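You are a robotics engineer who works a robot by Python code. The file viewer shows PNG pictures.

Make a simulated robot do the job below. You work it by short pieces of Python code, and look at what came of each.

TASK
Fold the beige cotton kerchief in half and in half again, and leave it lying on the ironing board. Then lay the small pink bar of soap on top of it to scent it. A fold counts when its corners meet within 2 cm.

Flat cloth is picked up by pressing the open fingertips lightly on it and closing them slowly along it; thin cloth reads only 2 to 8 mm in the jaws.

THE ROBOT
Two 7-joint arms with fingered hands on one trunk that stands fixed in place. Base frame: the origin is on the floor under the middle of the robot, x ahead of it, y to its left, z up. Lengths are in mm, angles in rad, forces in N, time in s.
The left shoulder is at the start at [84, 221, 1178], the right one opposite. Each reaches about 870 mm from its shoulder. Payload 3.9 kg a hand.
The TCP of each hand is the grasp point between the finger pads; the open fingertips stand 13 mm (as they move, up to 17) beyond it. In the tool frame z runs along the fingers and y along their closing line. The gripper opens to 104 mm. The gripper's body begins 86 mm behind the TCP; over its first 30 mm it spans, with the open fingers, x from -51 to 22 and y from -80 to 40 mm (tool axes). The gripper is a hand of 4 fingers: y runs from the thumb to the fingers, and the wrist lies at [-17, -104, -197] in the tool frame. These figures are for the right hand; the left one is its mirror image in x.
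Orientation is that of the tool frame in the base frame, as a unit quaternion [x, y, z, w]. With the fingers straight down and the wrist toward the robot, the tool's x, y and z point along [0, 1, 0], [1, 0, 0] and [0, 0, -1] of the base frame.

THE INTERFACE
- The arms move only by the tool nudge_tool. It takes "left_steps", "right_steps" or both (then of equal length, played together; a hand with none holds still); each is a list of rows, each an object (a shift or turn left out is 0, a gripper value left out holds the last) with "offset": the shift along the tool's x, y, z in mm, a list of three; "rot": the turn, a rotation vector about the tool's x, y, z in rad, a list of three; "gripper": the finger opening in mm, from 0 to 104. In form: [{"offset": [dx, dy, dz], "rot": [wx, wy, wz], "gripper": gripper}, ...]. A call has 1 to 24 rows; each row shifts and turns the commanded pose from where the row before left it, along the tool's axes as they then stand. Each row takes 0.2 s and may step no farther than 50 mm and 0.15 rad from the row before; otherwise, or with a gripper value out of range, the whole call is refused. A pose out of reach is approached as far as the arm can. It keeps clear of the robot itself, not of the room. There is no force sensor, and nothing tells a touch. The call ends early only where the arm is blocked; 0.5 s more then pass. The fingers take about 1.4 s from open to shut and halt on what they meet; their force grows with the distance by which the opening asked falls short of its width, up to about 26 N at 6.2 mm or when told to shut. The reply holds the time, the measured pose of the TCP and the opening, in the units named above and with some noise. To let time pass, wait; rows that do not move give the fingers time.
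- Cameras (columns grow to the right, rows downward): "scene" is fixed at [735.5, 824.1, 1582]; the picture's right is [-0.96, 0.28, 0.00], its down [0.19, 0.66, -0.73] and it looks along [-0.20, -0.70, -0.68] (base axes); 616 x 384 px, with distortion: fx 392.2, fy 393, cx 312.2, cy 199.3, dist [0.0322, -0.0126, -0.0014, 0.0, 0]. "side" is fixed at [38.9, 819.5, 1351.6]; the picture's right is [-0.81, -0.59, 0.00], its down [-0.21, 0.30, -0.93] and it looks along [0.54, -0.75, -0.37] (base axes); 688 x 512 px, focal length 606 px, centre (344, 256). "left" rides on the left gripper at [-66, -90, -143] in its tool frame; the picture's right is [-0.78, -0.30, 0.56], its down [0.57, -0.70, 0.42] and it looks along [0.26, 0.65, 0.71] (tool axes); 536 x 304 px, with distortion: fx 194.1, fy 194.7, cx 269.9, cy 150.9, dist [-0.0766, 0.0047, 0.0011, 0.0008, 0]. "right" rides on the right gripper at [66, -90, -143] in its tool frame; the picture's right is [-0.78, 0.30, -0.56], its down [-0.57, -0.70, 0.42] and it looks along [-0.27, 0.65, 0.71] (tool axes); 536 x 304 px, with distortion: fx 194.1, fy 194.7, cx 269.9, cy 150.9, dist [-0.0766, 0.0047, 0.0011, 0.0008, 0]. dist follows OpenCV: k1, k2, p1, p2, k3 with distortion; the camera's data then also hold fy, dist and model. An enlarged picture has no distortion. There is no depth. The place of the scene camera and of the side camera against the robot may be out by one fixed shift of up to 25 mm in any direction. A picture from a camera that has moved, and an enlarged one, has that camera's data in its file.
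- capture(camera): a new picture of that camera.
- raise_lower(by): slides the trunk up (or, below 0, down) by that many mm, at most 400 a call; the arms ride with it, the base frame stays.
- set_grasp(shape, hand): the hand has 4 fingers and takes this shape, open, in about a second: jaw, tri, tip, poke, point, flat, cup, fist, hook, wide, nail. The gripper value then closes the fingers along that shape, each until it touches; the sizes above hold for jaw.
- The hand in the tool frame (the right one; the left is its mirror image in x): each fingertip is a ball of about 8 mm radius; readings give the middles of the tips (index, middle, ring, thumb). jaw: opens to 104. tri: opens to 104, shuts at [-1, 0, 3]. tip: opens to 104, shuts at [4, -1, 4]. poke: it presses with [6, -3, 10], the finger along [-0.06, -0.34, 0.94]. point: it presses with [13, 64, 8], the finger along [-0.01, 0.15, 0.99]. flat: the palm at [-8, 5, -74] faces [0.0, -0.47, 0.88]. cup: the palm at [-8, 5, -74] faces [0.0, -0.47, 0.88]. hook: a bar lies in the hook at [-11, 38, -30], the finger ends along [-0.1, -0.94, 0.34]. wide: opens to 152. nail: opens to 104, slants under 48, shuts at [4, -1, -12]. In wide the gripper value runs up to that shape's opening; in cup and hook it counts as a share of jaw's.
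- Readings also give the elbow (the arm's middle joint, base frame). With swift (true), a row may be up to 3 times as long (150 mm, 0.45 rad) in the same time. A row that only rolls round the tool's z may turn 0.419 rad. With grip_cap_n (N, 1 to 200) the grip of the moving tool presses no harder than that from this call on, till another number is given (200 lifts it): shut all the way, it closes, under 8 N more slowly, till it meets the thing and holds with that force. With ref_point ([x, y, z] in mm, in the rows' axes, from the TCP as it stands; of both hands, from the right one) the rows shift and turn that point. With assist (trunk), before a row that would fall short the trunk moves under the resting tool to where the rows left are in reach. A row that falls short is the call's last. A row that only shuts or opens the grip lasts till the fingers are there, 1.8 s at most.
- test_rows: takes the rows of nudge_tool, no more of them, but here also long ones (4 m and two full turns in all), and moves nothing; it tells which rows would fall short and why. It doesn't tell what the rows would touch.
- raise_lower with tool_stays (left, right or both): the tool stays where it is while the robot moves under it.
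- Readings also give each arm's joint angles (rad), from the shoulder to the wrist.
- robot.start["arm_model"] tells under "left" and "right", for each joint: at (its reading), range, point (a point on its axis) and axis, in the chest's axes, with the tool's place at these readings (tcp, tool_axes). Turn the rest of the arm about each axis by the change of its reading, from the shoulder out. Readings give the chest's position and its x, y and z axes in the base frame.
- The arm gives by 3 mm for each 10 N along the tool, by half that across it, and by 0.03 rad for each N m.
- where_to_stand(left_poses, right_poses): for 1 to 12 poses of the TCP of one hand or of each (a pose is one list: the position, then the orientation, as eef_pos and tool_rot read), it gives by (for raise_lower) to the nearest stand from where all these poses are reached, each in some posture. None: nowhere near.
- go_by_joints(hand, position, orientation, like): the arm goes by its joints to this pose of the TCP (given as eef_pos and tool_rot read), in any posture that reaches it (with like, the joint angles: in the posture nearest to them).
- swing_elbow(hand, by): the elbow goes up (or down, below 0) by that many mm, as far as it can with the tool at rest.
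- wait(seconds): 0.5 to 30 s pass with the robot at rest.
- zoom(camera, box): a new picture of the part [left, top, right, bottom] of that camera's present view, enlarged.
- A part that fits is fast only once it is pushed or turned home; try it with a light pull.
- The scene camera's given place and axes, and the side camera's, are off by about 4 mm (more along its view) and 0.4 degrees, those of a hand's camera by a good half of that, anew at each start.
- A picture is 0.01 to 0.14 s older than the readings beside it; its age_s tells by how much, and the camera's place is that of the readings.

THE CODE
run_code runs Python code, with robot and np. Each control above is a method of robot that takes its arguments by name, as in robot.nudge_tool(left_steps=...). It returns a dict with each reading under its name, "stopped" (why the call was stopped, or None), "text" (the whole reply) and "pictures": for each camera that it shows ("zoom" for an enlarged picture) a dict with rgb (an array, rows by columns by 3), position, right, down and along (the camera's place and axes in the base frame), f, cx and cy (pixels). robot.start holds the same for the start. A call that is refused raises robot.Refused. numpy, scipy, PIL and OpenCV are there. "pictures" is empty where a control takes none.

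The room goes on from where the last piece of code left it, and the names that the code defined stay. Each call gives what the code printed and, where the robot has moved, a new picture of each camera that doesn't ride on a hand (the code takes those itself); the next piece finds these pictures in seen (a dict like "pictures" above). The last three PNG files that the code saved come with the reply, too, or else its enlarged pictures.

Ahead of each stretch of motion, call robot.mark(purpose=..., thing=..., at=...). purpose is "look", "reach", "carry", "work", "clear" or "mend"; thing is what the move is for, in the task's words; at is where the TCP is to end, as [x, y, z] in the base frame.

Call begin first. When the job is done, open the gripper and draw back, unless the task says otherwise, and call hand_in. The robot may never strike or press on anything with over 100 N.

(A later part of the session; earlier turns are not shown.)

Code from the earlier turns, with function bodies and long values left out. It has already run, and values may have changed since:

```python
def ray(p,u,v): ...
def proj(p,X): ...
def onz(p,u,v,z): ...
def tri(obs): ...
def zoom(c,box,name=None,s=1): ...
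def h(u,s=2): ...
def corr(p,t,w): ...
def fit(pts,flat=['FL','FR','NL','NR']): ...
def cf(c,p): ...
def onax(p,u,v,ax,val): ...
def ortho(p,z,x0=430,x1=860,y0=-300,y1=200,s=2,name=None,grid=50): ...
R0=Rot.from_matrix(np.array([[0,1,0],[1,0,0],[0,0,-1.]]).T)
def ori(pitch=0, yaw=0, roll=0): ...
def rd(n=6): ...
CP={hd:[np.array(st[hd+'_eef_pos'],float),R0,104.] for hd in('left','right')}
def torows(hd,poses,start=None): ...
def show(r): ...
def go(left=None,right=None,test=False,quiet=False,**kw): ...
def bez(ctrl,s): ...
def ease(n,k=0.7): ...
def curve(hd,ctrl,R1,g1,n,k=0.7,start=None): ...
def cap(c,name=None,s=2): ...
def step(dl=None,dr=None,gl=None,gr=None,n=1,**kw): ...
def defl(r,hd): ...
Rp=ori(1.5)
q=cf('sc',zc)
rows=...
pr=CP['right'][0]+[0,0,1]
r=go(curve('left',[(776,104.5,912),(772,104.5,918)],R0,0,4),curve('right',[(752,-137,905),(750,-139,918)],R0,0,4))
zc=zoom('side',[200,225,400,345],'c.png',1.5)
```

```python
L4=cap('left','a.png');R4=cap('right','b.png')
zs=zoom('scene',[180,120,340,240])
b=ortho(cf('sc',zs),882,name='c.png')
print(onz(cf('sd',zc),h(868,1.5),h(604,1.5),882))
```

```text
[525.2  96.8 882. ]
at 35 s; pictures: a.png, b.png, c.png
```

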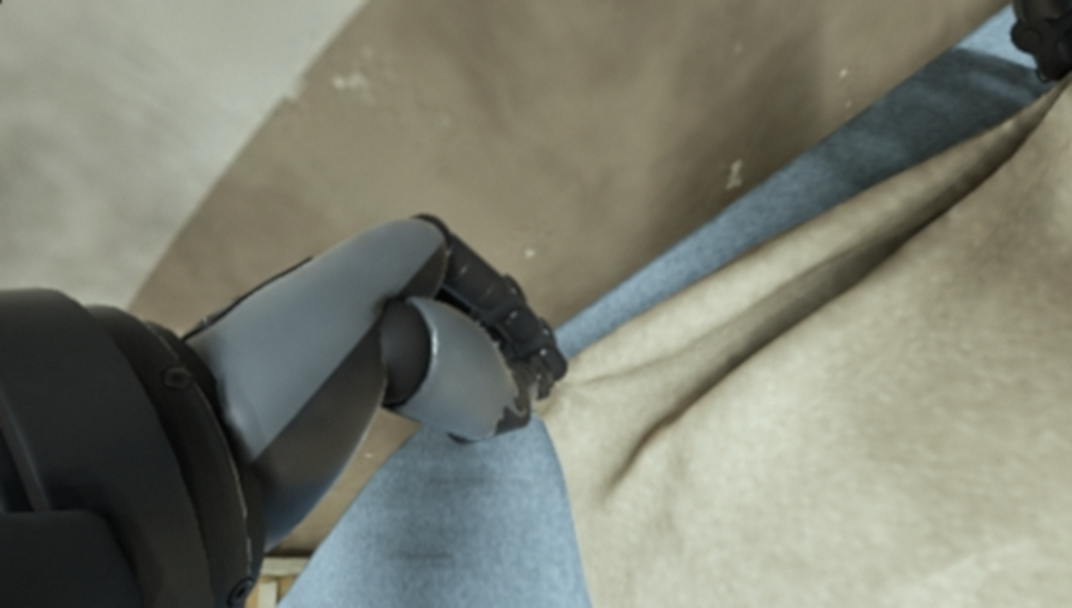

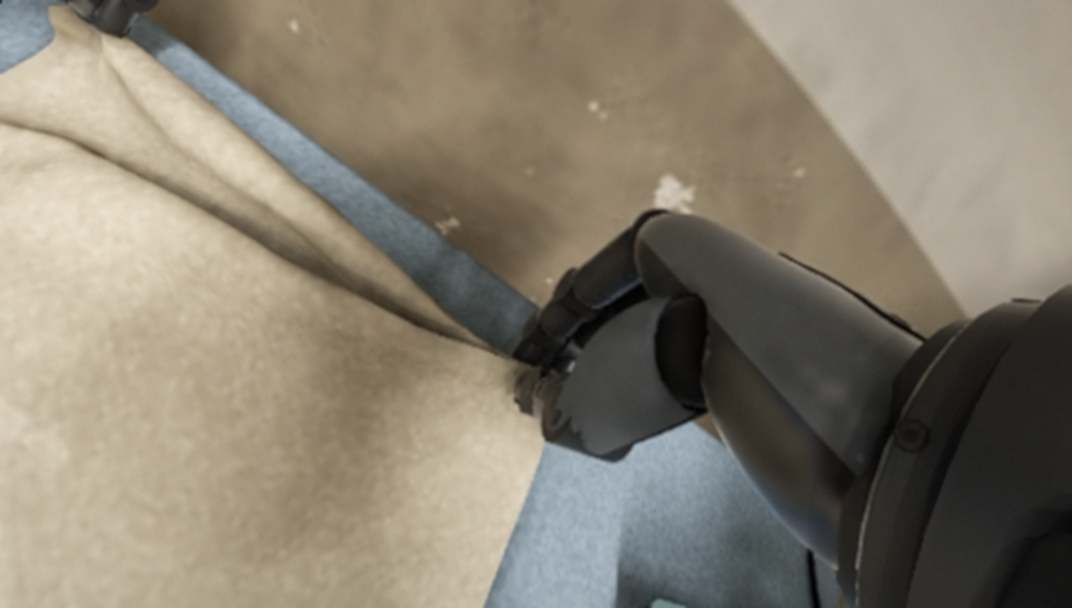

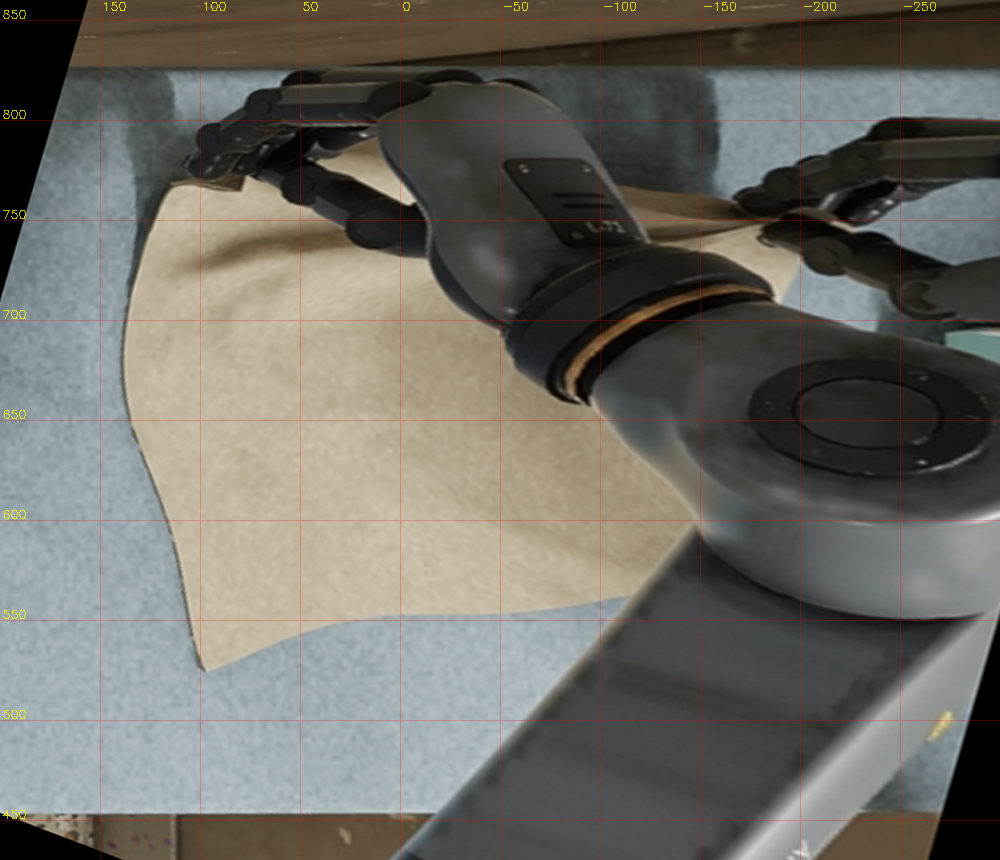

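```python
from scipy.interpolate import PchipInterpolator, CubicSpline
def P_(x,y,z,pitch=0,yaw=0,roll=0,g=0): return (np.array([x,y,z],float),ori(pitch,yaw,roll),g)
def tst(left=None,right=None):
    a={}
    for hd,ps in(('left',left),('right',right)):
        if ps is not None: a[hd+'_steps'],_=torows(hd,ps)
    t=robot.test_rows(**a)['text'];print('\n'.join(l for l in t.split('\n') if 'fingertips at' not in l))
for yl,pl_ in [(20,15),(40,15),(55,15),(40,30),(40,0),(60,30)]:
    print('---',yl,pl_)
    Lp=[P_(700,108,1020,5,5),P_(610,112,1100,pl_*.6,yl*.3),P_(500,135,1165,pl_,yl*.7),P_(457,150,1175,pl_,yl),P_(457,60,1110,pl_,yl),P_(457,-30,1010,pl_,yl),P_(457,20,960,5,yl+5),P_(457,70,897,0,yl+10)]
    Rp_=[P_(720,-130,990,12,8),P_(692,-105,1055,22,20),P_(696,20,1115,30,45),P_(691,150,1125,30,60),P_(691,60,1060,25,62),P_(691,-30,960,15,65),P_(691,0,925,5,70),P_(691,25,897,0,72)]
    tst(Lp,Rp_)
```

```text
--- 20 15
left hand would fall short: row 4, 5 (row 4: joint 4, 6 at its end (1 is at the shoulder); short by 25.0 mm and 0.052 rad; another posture of the arm reaches the last pose; with assist the robot looks for a place from which the rows are in reach)
--- 40 15
every row is in reach
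--- 55 15
every row is in reach
--- 40 30
left hand would fall short: row 4, 5, 6, 7, 8 (row 4: the arm would meet the robot's body; short by 17.0 mm and 0.07 rad; another posture of the arm reaches the last pose; with assist the robot looks for a place from which the rows are in reach)
--- 40 0
every row is in reach
--- 60 30
every row is in reach
at 35 s; pictures: scene, side
```

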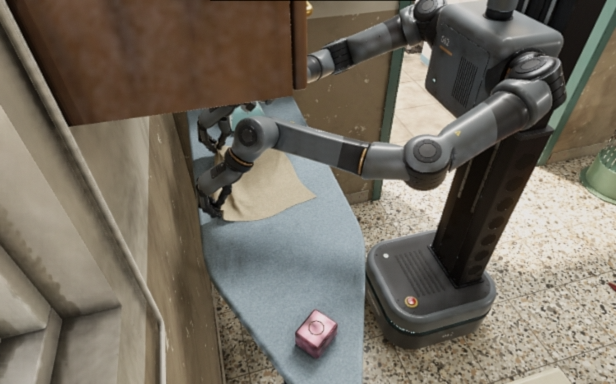

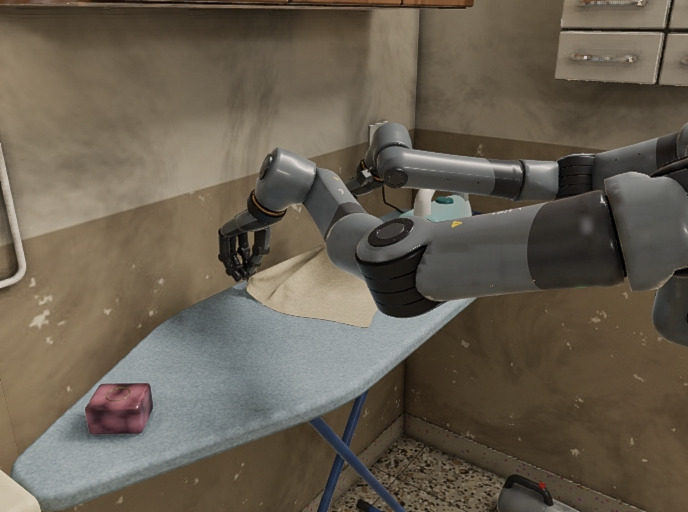

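```python
Lp=[P_(600,150,1000,10,0),P_(420,150,960,50,-20),P_(400,85,880,70,-25),P_(440,85,880,70,-25),P_(500,85,990,50,-25),P_(600,85,1010,25,-28),P_(715,85,900,-10,-30)]
Rp_=[P_(600,-100,1000,10,10),P_(420,-80,960,50,20),P_(400,-25,880,70,25),P_(440,-25,880,70,25),P_(500,-25,990,50,25),P_(600,-25,1010,25,28),P_(715,-25,900,-10,30)]
tst(Lp,Rp_)
```

```text
every row is in reach
at 35 s; pictures: scene, side
```

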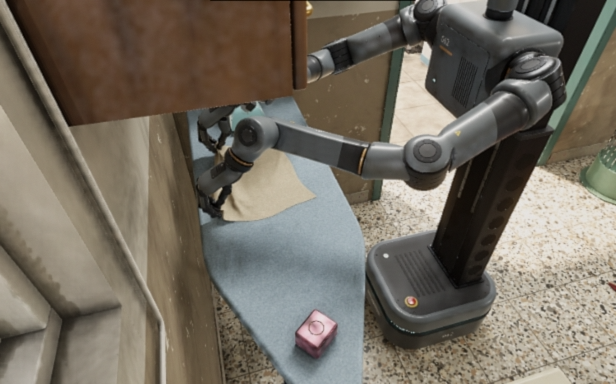

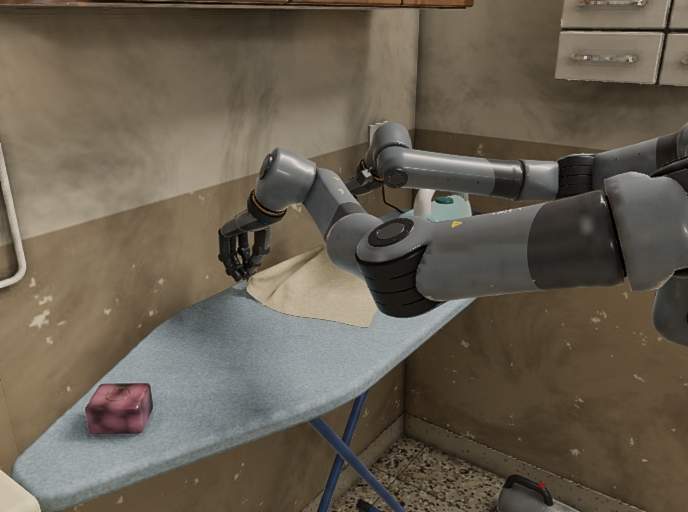

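```python
def pair(k):
    cx,cy,cz,psi,s,dz,lp,ly,rp,ry=k
    hh=np.sqrt(s*s-dz*dz)/2;a=np.radians(psi);d=np.array([-np.sin(a)*hh,np.cos(a)*hh,dz/2]);c=np.array([cx,cy,cz])
    return (c+d,ori(lp,ly),0),(c-d,ori(rp,ry),0)
def pairpath(K,n,k=0.6,w=None):
    K=np.array(K,float);ps=[pair(x) for x in K]
    dd=[max(np.linalg.norm(a[0][0]-b[0][0]),np.linalg.norm(a[1][0]-b[1][0])) for a,b in zip(ps[:-1],ps[1:])]
    t=np.r_[0,np.cumsum(dd)];f=PchipInterpolator(t/t[-1],K)
    o=[pair(f(e)) for e in ease(n,k)]
    return [x[0] for x in o],[x[1] for x in o]
def chk(Lp,Rp_):
    for hd,ps in(('left',Lp),('right',Rp_)):
        if ps is None: continue
        rows,_=torows(hd,ps);print(hd,'max step',round(max(np.linalg.norm(x['offset']) for x in rows),1),round(max(np.linalg.norm(x['rot']) for x in rows),3))
    tst(Lp,Rp_)
K=[(761,-17.25,918,-5.16,244.5,0,0,0,0,0),(715,-15,1000,0,241,20,4,3,10,4),(650,5,1085,18,239,38,9,14,20,17),(597,75,1140,55,238,45,13,36,28,42),(574,150,1152,90,237,45,15,57,30,65)]
Lp,Rp_=pairpath(K,24);chk(Lp,Rp_)
robot.mark(purpose='work',thing='fold the kerchief in half (lift it by its two corners)',at=Lp[-1][0].tolist())
r=go(Lp,Rp_)
za=zoom('side',[150,60,500,400],'a.png',1.5)
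zs=zoom('scene',[170,40,420,260],'b.png',2)
R5=cap('right','c.png')
```

```text
left max step 32.0 0.092
right max step 31.3 0.107
every row is in reach
left p [ 458.9  149.6 1176.5] err [ 1.2 -0.4  2. ] rot err mrad [-0.6 -1.6 -1.4] gap 1.9 elbow [256.2, 363.4, 1382.8]
   tips [[-6.5, 5.3, 1.8], [11.1, 8.3, 2.7], [30.2, 4.5, 0.3], [-0.4, 5.0, -1.5]] tipz [1176.1 1176.  1177.3 1179.2] j [2.22, 1.16, -1.62, 2.35, 1.64, -2.01, 2.43]
right p [ 690.1  149.2 1129.7] err [-0.2 -0.8  0.2] rot err mrad [1.  1.8 0.7] gap 5.5 elbow [375.7, -244.5, 1133.4]
   tips [[7.5, 11.4, 4.5], [-11.5, 9.6, 3.0], [-30.3, 4.9, 0.1], [1.6, -2.1, 0.3]] tipz [1131.5 1131.9 1132.  1128.4] j [1.28, 0.4, -0.71, 1.31, 1.36, -0.83, -0.19]
t 40.1 stopped None chest [-0.6, 0.3, 1172.2]
at 41 s; pictures: scene, side, a.png, b.png, c.png
```

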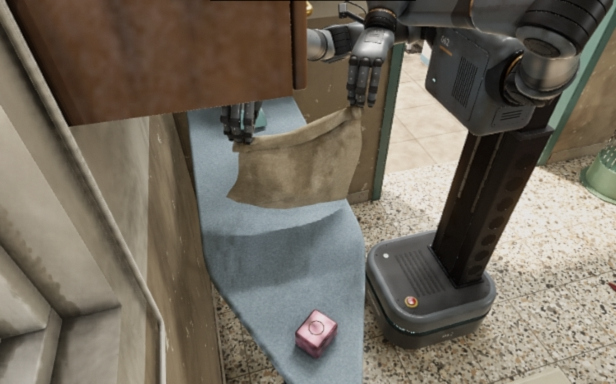

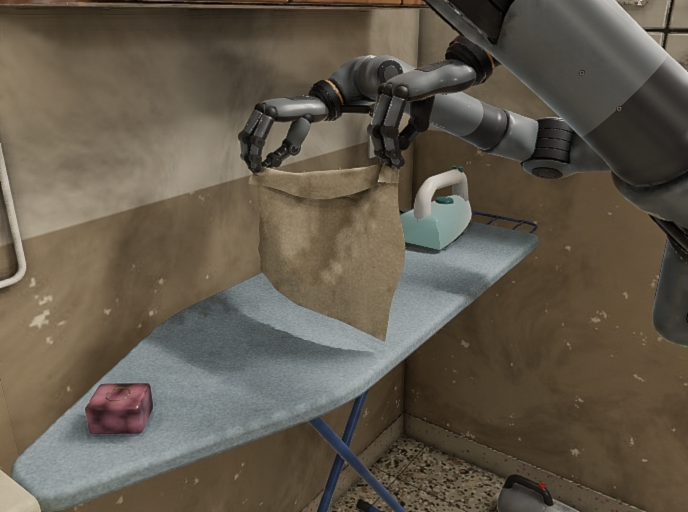

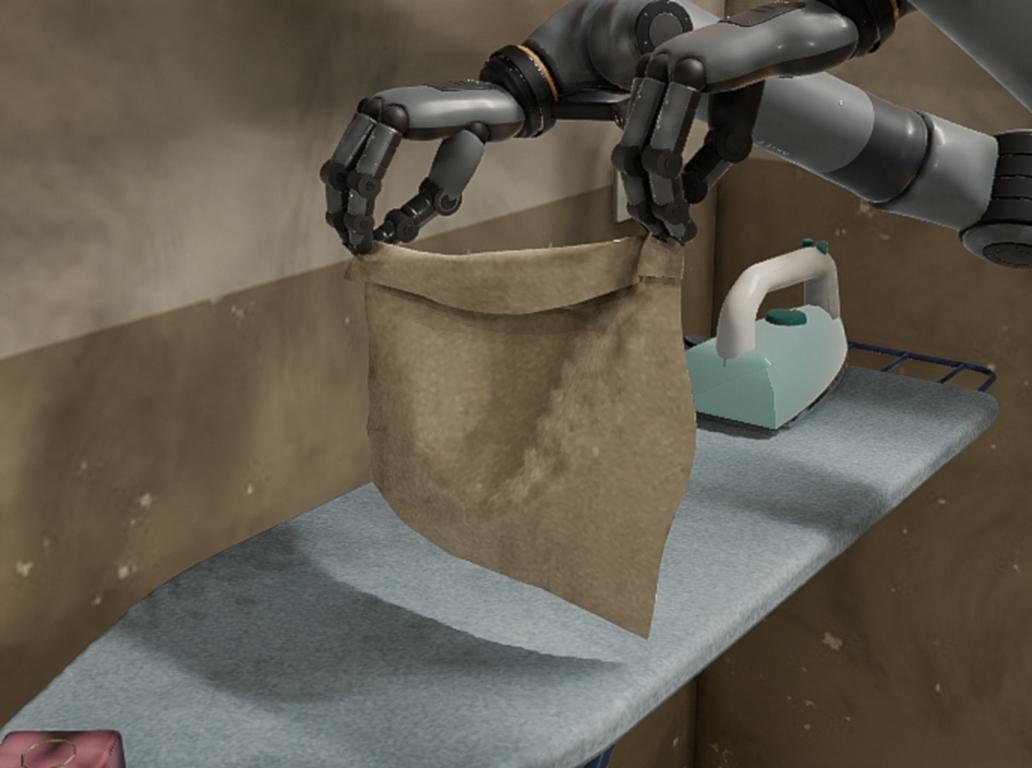

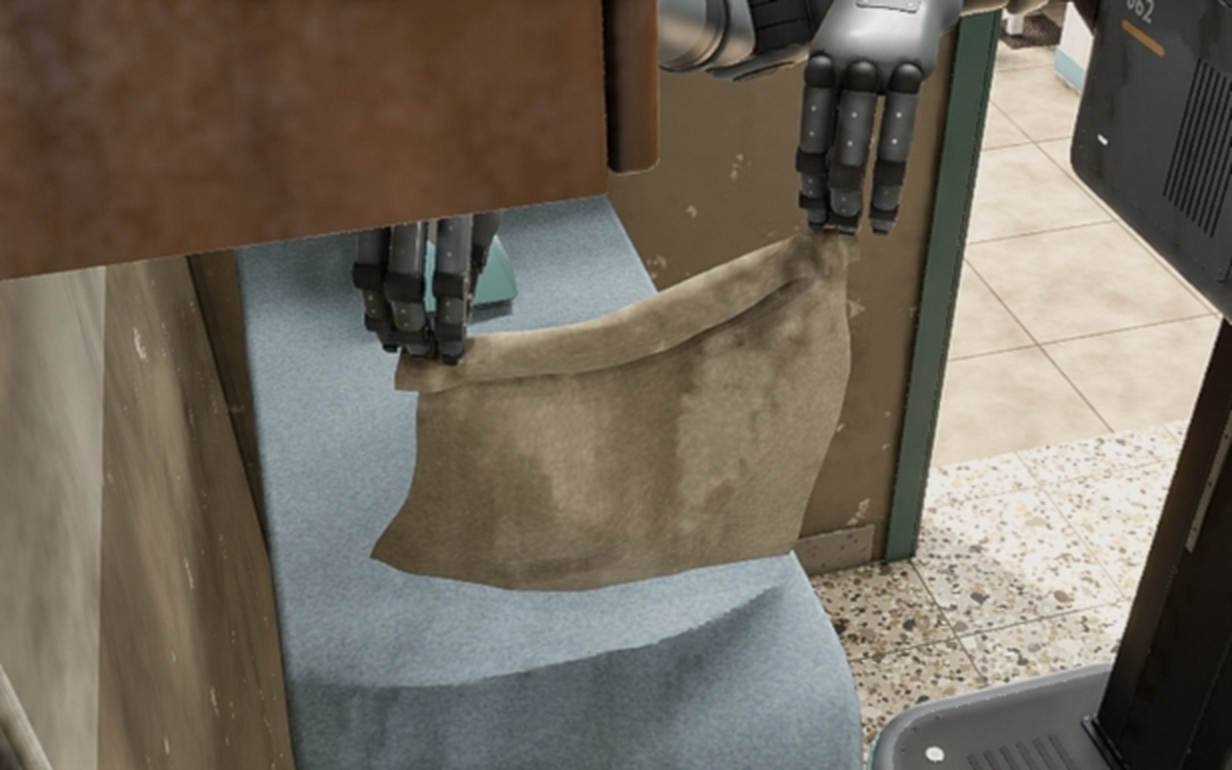

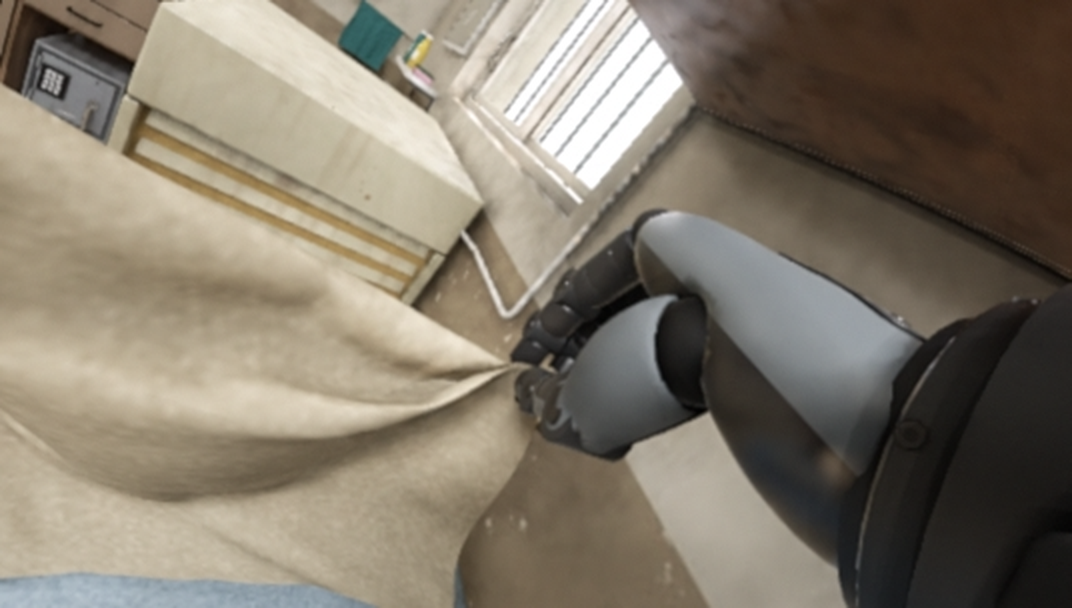

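```python
qa,qs=cf('sd',za),cf('sc',zs)
print('NL',tri([(qa,h(649,1.5),h(639,1.5)),(qs,h(793),h(553))]))
o,d=ray(qs,h(371),h(556))
for z in (890,910,930,950,970): 
    X_=o+d*(z-o[2])/d[2];print(X_,(proj(qa,X_)[0]+.5)*1.5)
print('FR',tri([(qa,h(344,1.5),h(278,1.5)),(qs,h(395),h(389))]))
zb_=zoom('side',[235,220,415,355],'a.png',1.5)
L5=cap('left','b.png')
zc=zoom('side',[235,140,415,230],'c.png',1.5)
```

```text
NL (array([463.1, 146.7, 899.9]), [2.1, 2.1])
[754.5  50.4 890. ] [414.5 498.1]
[754.3  72.9 910. ] [395.2 484.6]
[754.1  95.3 930. ] [375.  470.5]
[753.9 117.7 950. ] [354.  455.7]
[753.7 140.2 970. ] [331.9 440.3]
FR (array([ 721.2,  149.1, 1102.1]), [0.1, 0.1])
at 41 s; pictures: a.png, b.png, c.png
```

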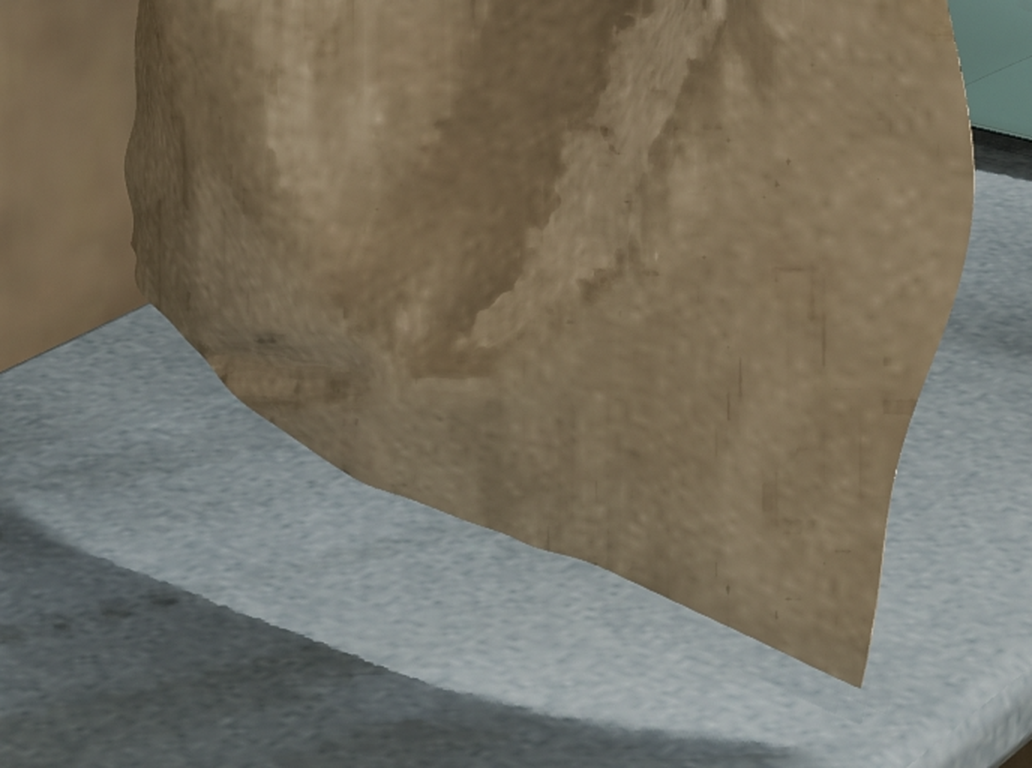

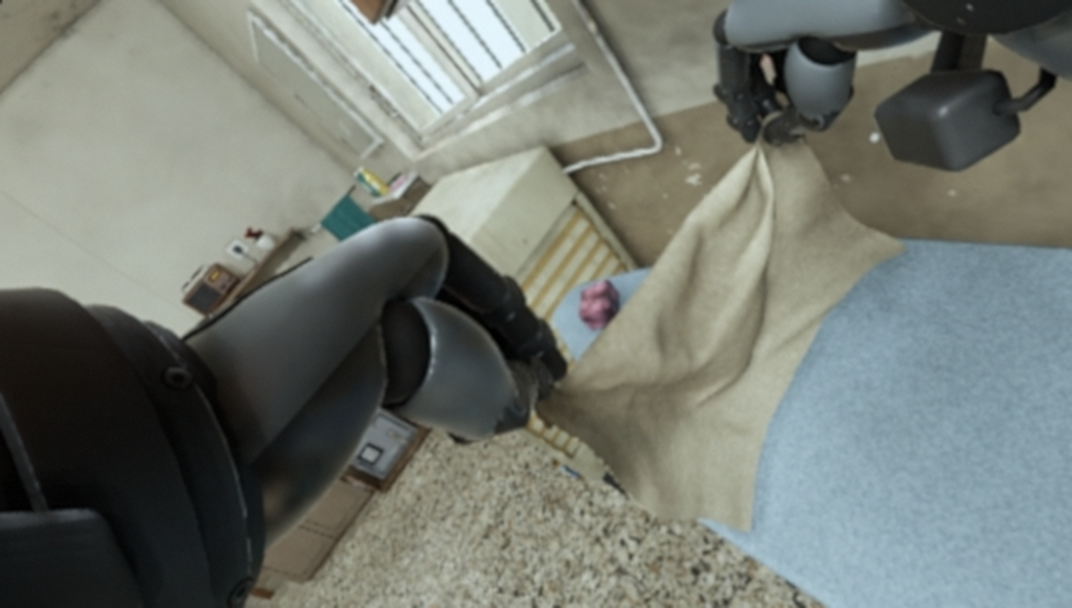

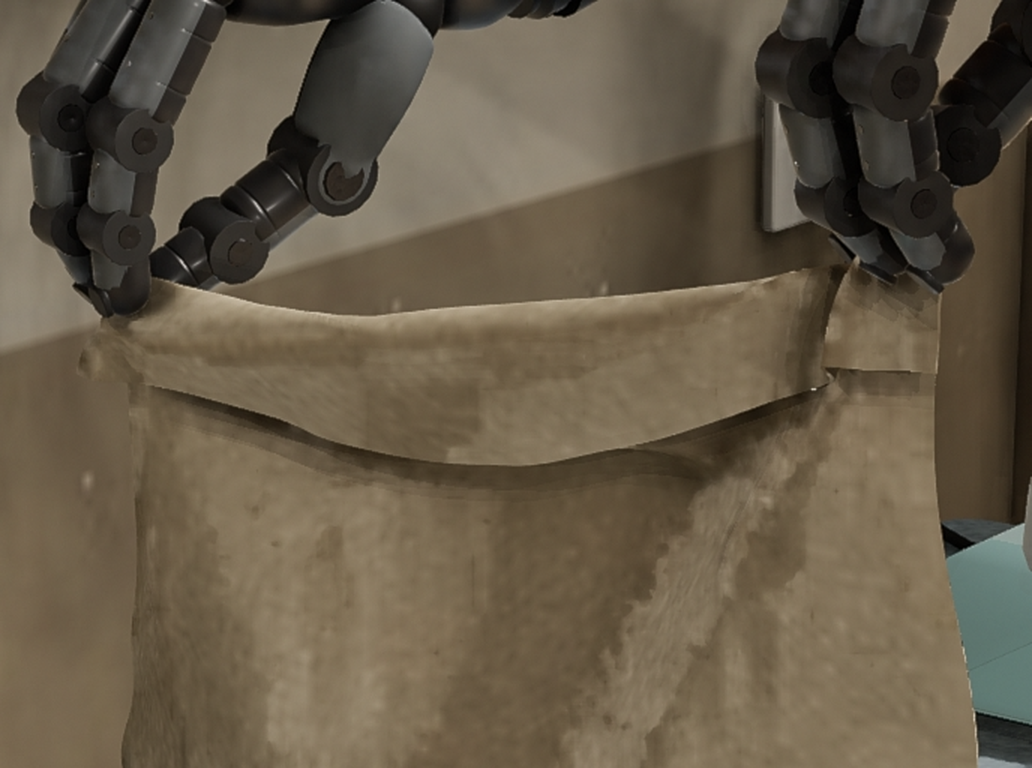

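```python
print('NR',tri([(cf('sc',zs),h(371),h(556)),(L5,h(905),h(247))]))
def KL(x,y,z,psi,s,dz,lp,ly,rp,ry):
    hh=np.sqrt(s*s-dz*dz)/2;a=np.radians(psi);d=np.array([-np.sin(a)*hh,np.cos(a)*hh,dz/2]);c=np.array([x,y,z])-d
    return (*c,psi,s,dz,lp,ly,rp,ry)
K=[K[-1],KL(445,158,1162,95,240,64,15,58,28,68),KL(441,128,1141,98,241,72,15,59,27,70),KL(446,55,1128,100,241,72,15,60,26,72),KL(453,-10,1100,100,241,72,14,60,23,73)]
Lp,Rp_=pairpath(K,17);chk(Lp,Rp_)
robot.mark(purpose='work',thing='fold the kerchief in half (lay its free half on the board)',at=[464,-85,997])
r=go(Lp,Rp_)
za=zoom('side',[230,120,510,380],'a.png',1.5)
zs=zoom('scene',[190,70,400,240],'b.png',2)
```

```text
NR (array([753.2, 109.1, 941.4]), [1.1, 1.1])
left max step 18.2 0.008
right max step 17.4 0.018
every row is in reach
left p [ 453.5   -9.7 1101.1] err [0.5 0.3 1.1] rot err mrad [-3.2  0.5 -4.6] gap 1.9 elbow [261.5, 164.5, 1428.9]
   tips [[-6.5, 5.3, 1.8], [11.1, 8.3, 2.7], [30.2, 4.5, 0.3], [-0.4, 5.0, -1.5]] tipz [1100.6 1100.4 1101.8 1103.8] j [2.5, 0.47, -1.86, 1.96, 1.99, -1.7, 2.65]
right p [ 680.9   30.  1029.7] err [1.4 0.1 1.7] rot err mrad [-4.5  1.3  1.9] gap 5.5 elbow [347.2, -308.8, 1088.4]
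   tips [[7.5, 11.4, 4.5], [-11.5, 9.6, 3.0], [-30.3, 4.9, 0.1], [1.6, -2.1, 0.3]] tipz [1030.  1030.6 1031.5 1028.6] j [1.07, 0.56, -0.62, 1.38, 1.6, -1.03, -0.57]
t 45.3 stopped None chest [-0.2, 0.8, 1170.9]
at 46 s; pictures: scene, side, a.png, b.png
```

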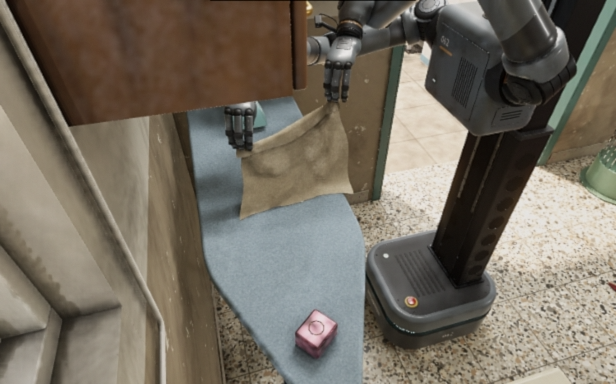

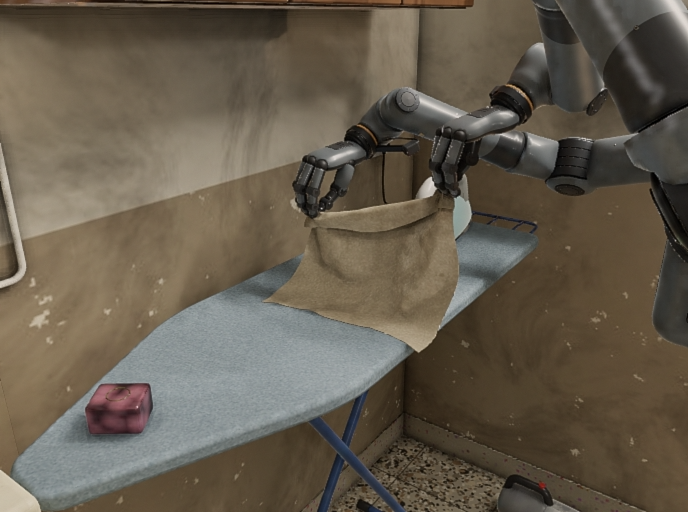

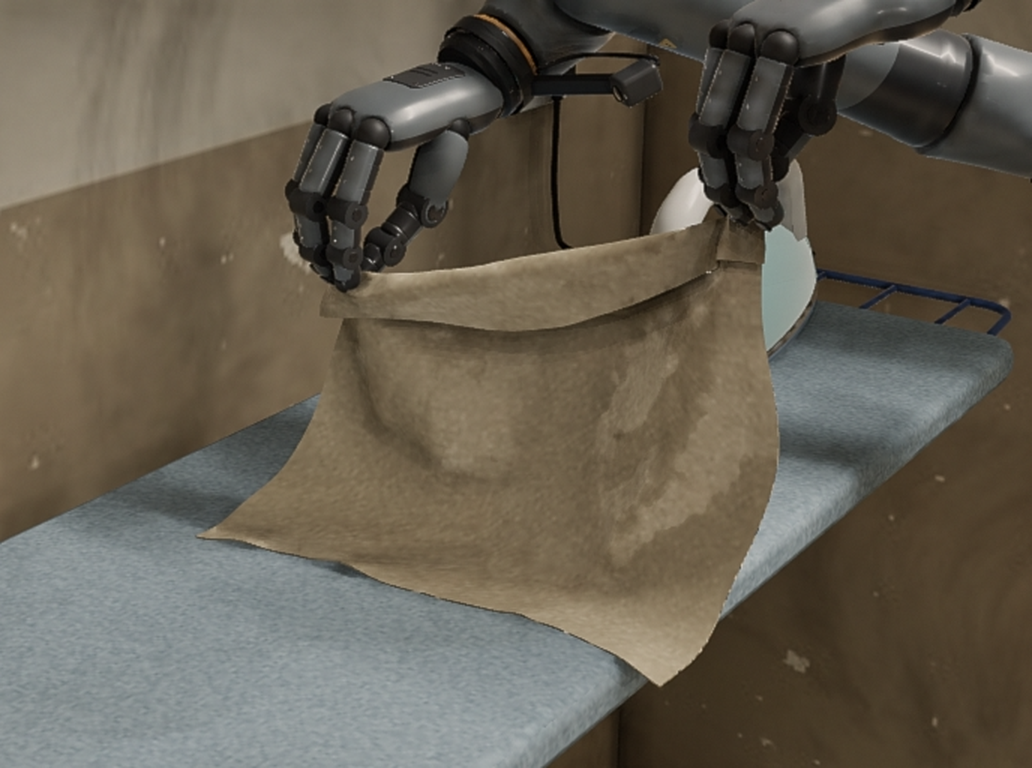

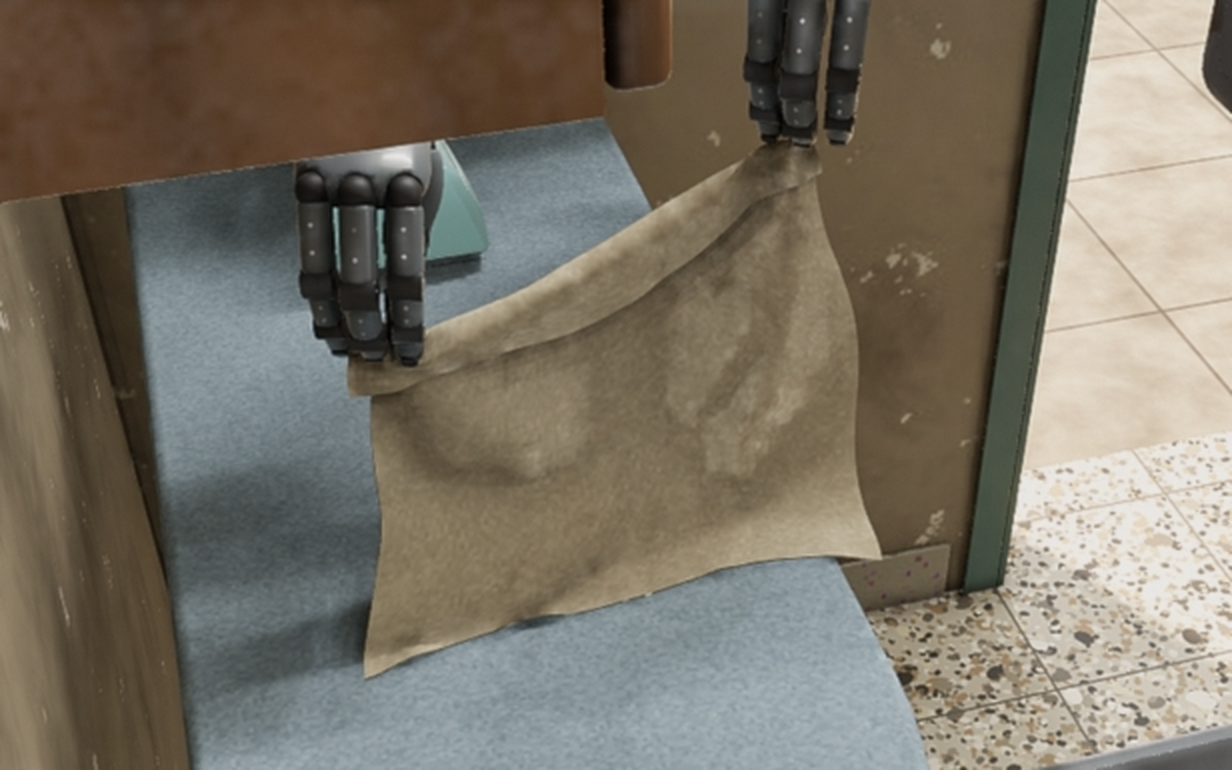

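```python
qa,qs=cf('sd',za),cf('sc',zs)
print('NL',tri([(qa,h(662,1.5),h(686,1.5)),(qs,h(882),h(559))]))
print('NR',tri([(qa,h(198,1.5),h(536,1.5)),(qs,h(365),h(678))]))
print('FR',tri([(qa,h(320,1.5),h(316,1.5)),(qs,h(347),h(394))]))
print('FL',tri([(qa,h(762,1.5),h(263,1.5)),(qs,h(823),h(173))]))
print('edge',[onz(qs,h(u),h(v),882) for u,v in [(440,645),(650,595),(740,566),(835,558)]])
print('board edge',[onz(qs,h(u),h(v),880) for u,v in [(605,120),(650,212),(838,562),(880,640),(915,715)]])
```

```text
NL (array([424.8, 108.8, 876.6]), [0.3, 0.3])
NR (array([729.8, 125.5, 882. ]), [0.5, 0.5])
FR (array([710.3,  29.2, 998.2]), [0.6, 0.6])
FL (array([ 434.6,    3.3, 1073.5]), [0.1, 0.1])
edge [array([686.4, 112.6, 882. ]), array([564.7, 106.3, 882. ]), array([508.4,  97.4, 882. ]), array([453.4, 106.3, 882. ])]
board edge [array([ 453.6, -436.7,  880. ]), array([ 455.7, -293.4,  880. ]), array([452., 108., 880.]), array([451.4, 175.2, 880. ]), array([453.6, 233.5, 880. ])]
at 46 s; pictures: none, as the robot has not moved
```

```python
K=[K[-1],KL(458,-52,1050,99,241,70,12,60,19,74),KL(461,-80,992,97,241,64,10,60,15,75)]
Lp,Rp_=pairpath(K,9);chk(Lp,Rp_);print(Rp_[-1][0])
r=go(Lp,Rp_)
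za=zoom('side',[230,150,510,380],'a.png',1.5)
zs=zoom('scene',[190,70,400,240],'b.png',2)
b=ortho(cf('sc',zs),882,x0=380,x1=830,y0=-200,y1=200,name='c.png')
```

```text
left max step 18.4 0.01
right max step 18.6 0.021
every row is in reach
[691.6 -51.7 928. ]
left p [460.6 -80.4 993.9] err [-0.4 -0.4  1.9] rot err mrad [-0.5 -0.7 -0.5] gap 1.9 elbow [313.7, 104.7, 1351.9]
   tips [[-6.5, 5.3, 1.8], [11.1, 8.3, 2.7], [30.2, 4.5, 0.3], [-0.4, 5.0, -1.5]] tipz [993.1 992.7 994.4 996.2] j [2.25, 0.19, -1.83, 1.73, 1.88, -1.66, 2.78]
right p [690.8 -52.3 930.1] err [-0.8 -0.6  2.1] rot err mrad [ 3.1 -0.4  0.9] gap 5.5 elbow [335.6, -321.9, 1072.9]
   tips [[7.5, 11.4, 4.5], [-11.5, 9.6, 3.0], [-30.3, 4.9, 0.1], [1.6, -2.1, 0.3]] tipz [928.7 929.7 931.3 929.3] j [0.99, 0.58, -0.63, 1.2, 1.64, -1.13, -0.84]
t 48.0 stopped None chest [0.8, 0.0, 1171.1]
at 48 s; pictures: scene, side, a.png, b.png, c.png
```

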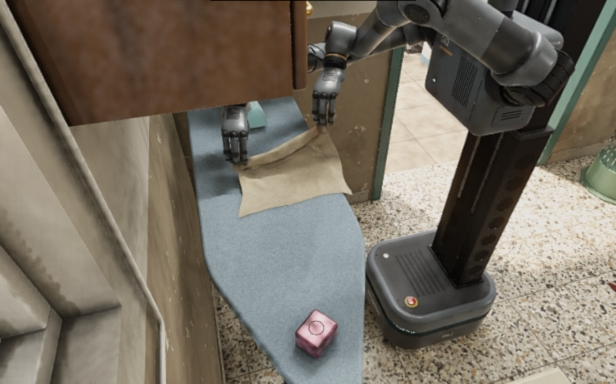

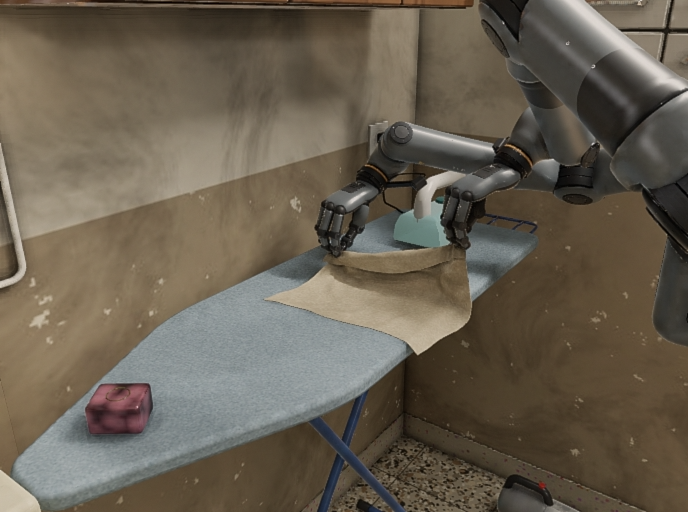

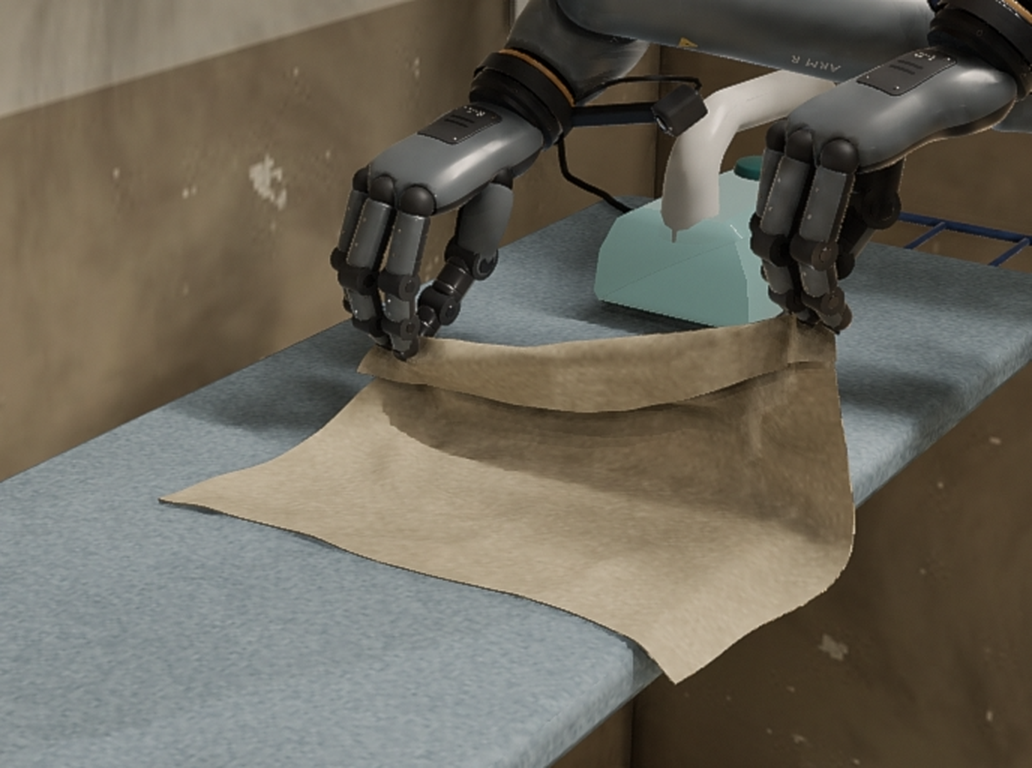

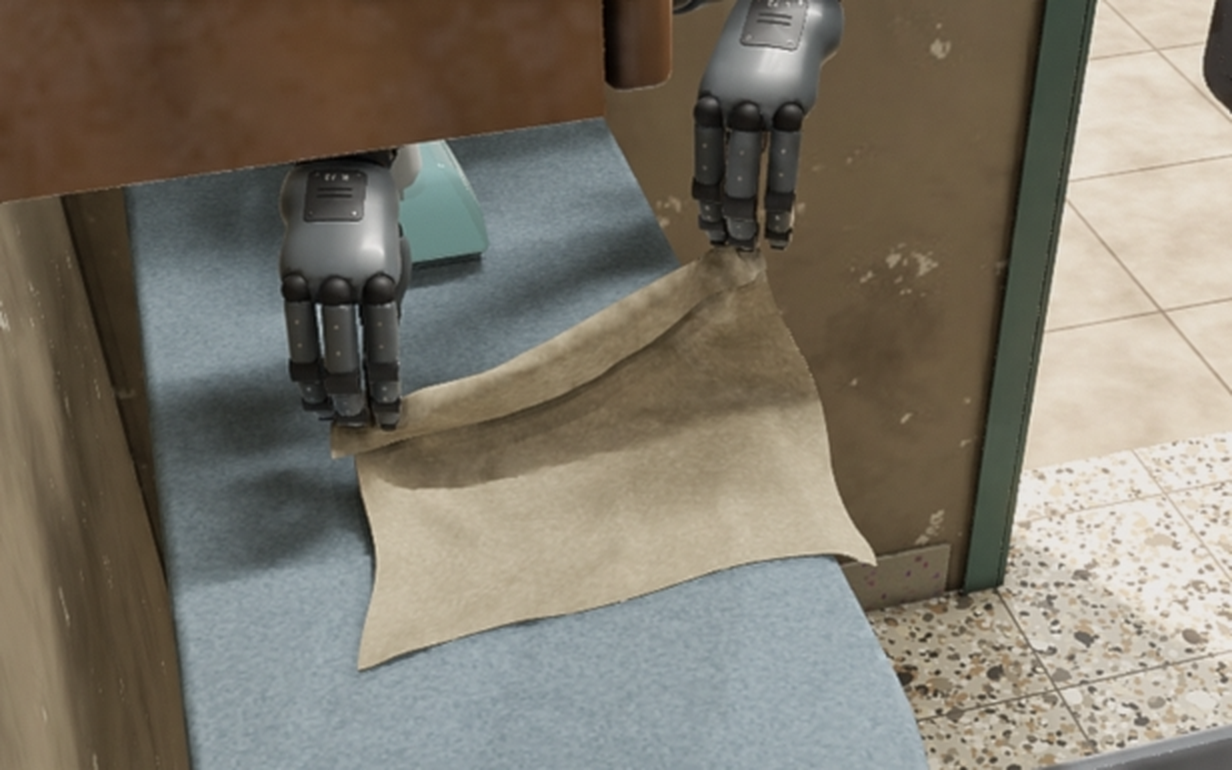

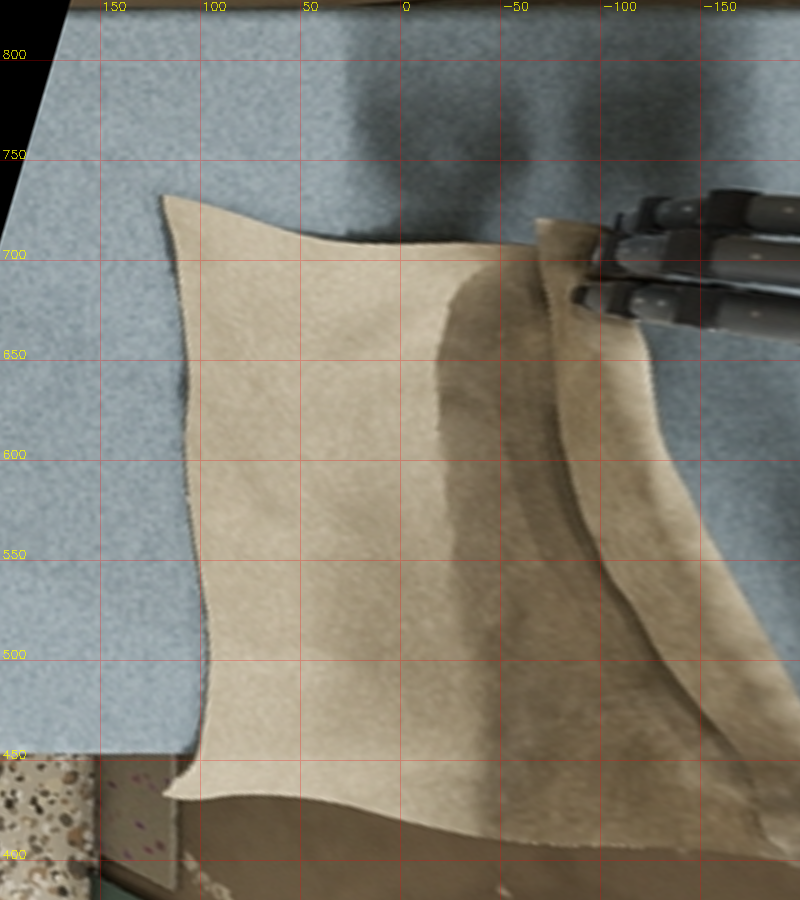

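```python
def spl(keys,n,k=0.6,t=None):
    # keys rows: x,y,z,pitch,yaw,roll,gap
    K=np.array(keys,float)
    if t is None: t=np.r_[0,np.cumsum(np.linalg.norm(np.diff(K[:,:3],axis=0),axis=1)+1e-3)]
    t=np.array(t,float);f=PchipInterpolator(t/t[-1],K);out=[];gl=K[0,6];g1=K[-1,6]
    for e in ease(n,k):
        v=f(min(e,1));g=v[6]
        if e>1-1e-9: g=g1
        elif abs(g-gl)<3.2 or 1e-6<abs(g1-g)<3.2: g=gl
        gl=g;out.append((v[:3],ori(*v[3:6]),float(g)))
    return out
t=[0,45,95,150]
Lp=spl([(461,-80,992,10,60,0,0),(457,-35,996,14,61,0,0),(452,15,980,20,63,0,0),(448,56,944,26,65,0,0)],13,t=t)
Rp_=spl([(691.6,-51.7,928,15,75,0,0),(690,-34,938,22,76,0,0),(688,-14,942,29,77,0,0),(686,4,939,35,78,0,0)],13,t=t)
print([round(np.linalg.norm(a[0]-b[0])) for a,b in zip(Lp,Rp_)]);chk(Lp,Rp_)
robot.mark(purpose='work',thing='fold the kerchief in half (bring the held corners over)',at=[441,81,912])
r=go(Lp,Rp_)
za=zoom('side',[250,200,490,380],'a.png',1.5)
zs=zoom('scene',[200,100,380,230],'b.png',2)
L6=cap('left','c.png')
```

```text
[241, 240, 240, 240, 240, 240, 240, 241, 241, 242, 243, 243, 244]
left max step 16.4 0.035
right max step 6.3 0.038
left hand would fall short: row 13 (row 13: the arm would meet the robot's body; short by 4.0 mm and 0.0 rad; the last pose is in reach with the trunk moved by -50.0 mm; with assist the robot looks for a place from which the rows are in reach)
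left p [448.   53.4 948.7] err [ 0.  -2.6  4.7] rot err mrad [-8.9  0.8 -7.1] gap 2.1 elbow [307.8, 109.1, 1359.8]
   tips [[-6.5, 5.3, 1.8], [11.1, 8.3, 2.7], [30.2, 4.5, 0.3], [-0.4, 5.0, -1.5]] tipz [949.4 949.8 950.3 952.2] j [2.3, 0.2, -2.09, 2.03, 1.85, -1.61, 3.01]
right p [686.7   3.7 941.7] err [ 0.7 -0.3  2.7] rot err mrad [ 2.1  0.1 -4.8] gap 5.5 elbow [325.2, -302.9, 1037.8]
   tips [[7.5, 11.4, 4.5], [-11.5, 9.6, 3.0], [-30.3, 4.9, 0.1], [1.6, -2.1, 0.3]] tipz [944.6 944.8 944.4 940.2] j [0.89, 0.48, -0.48, 1.18, 1.83, -1.03, -1.08]
t 51.1 stopped None chest [0.1, 0.7, 1169.4]
at 51 s; pictures: scene, side, a.png, b.png, c.png
```

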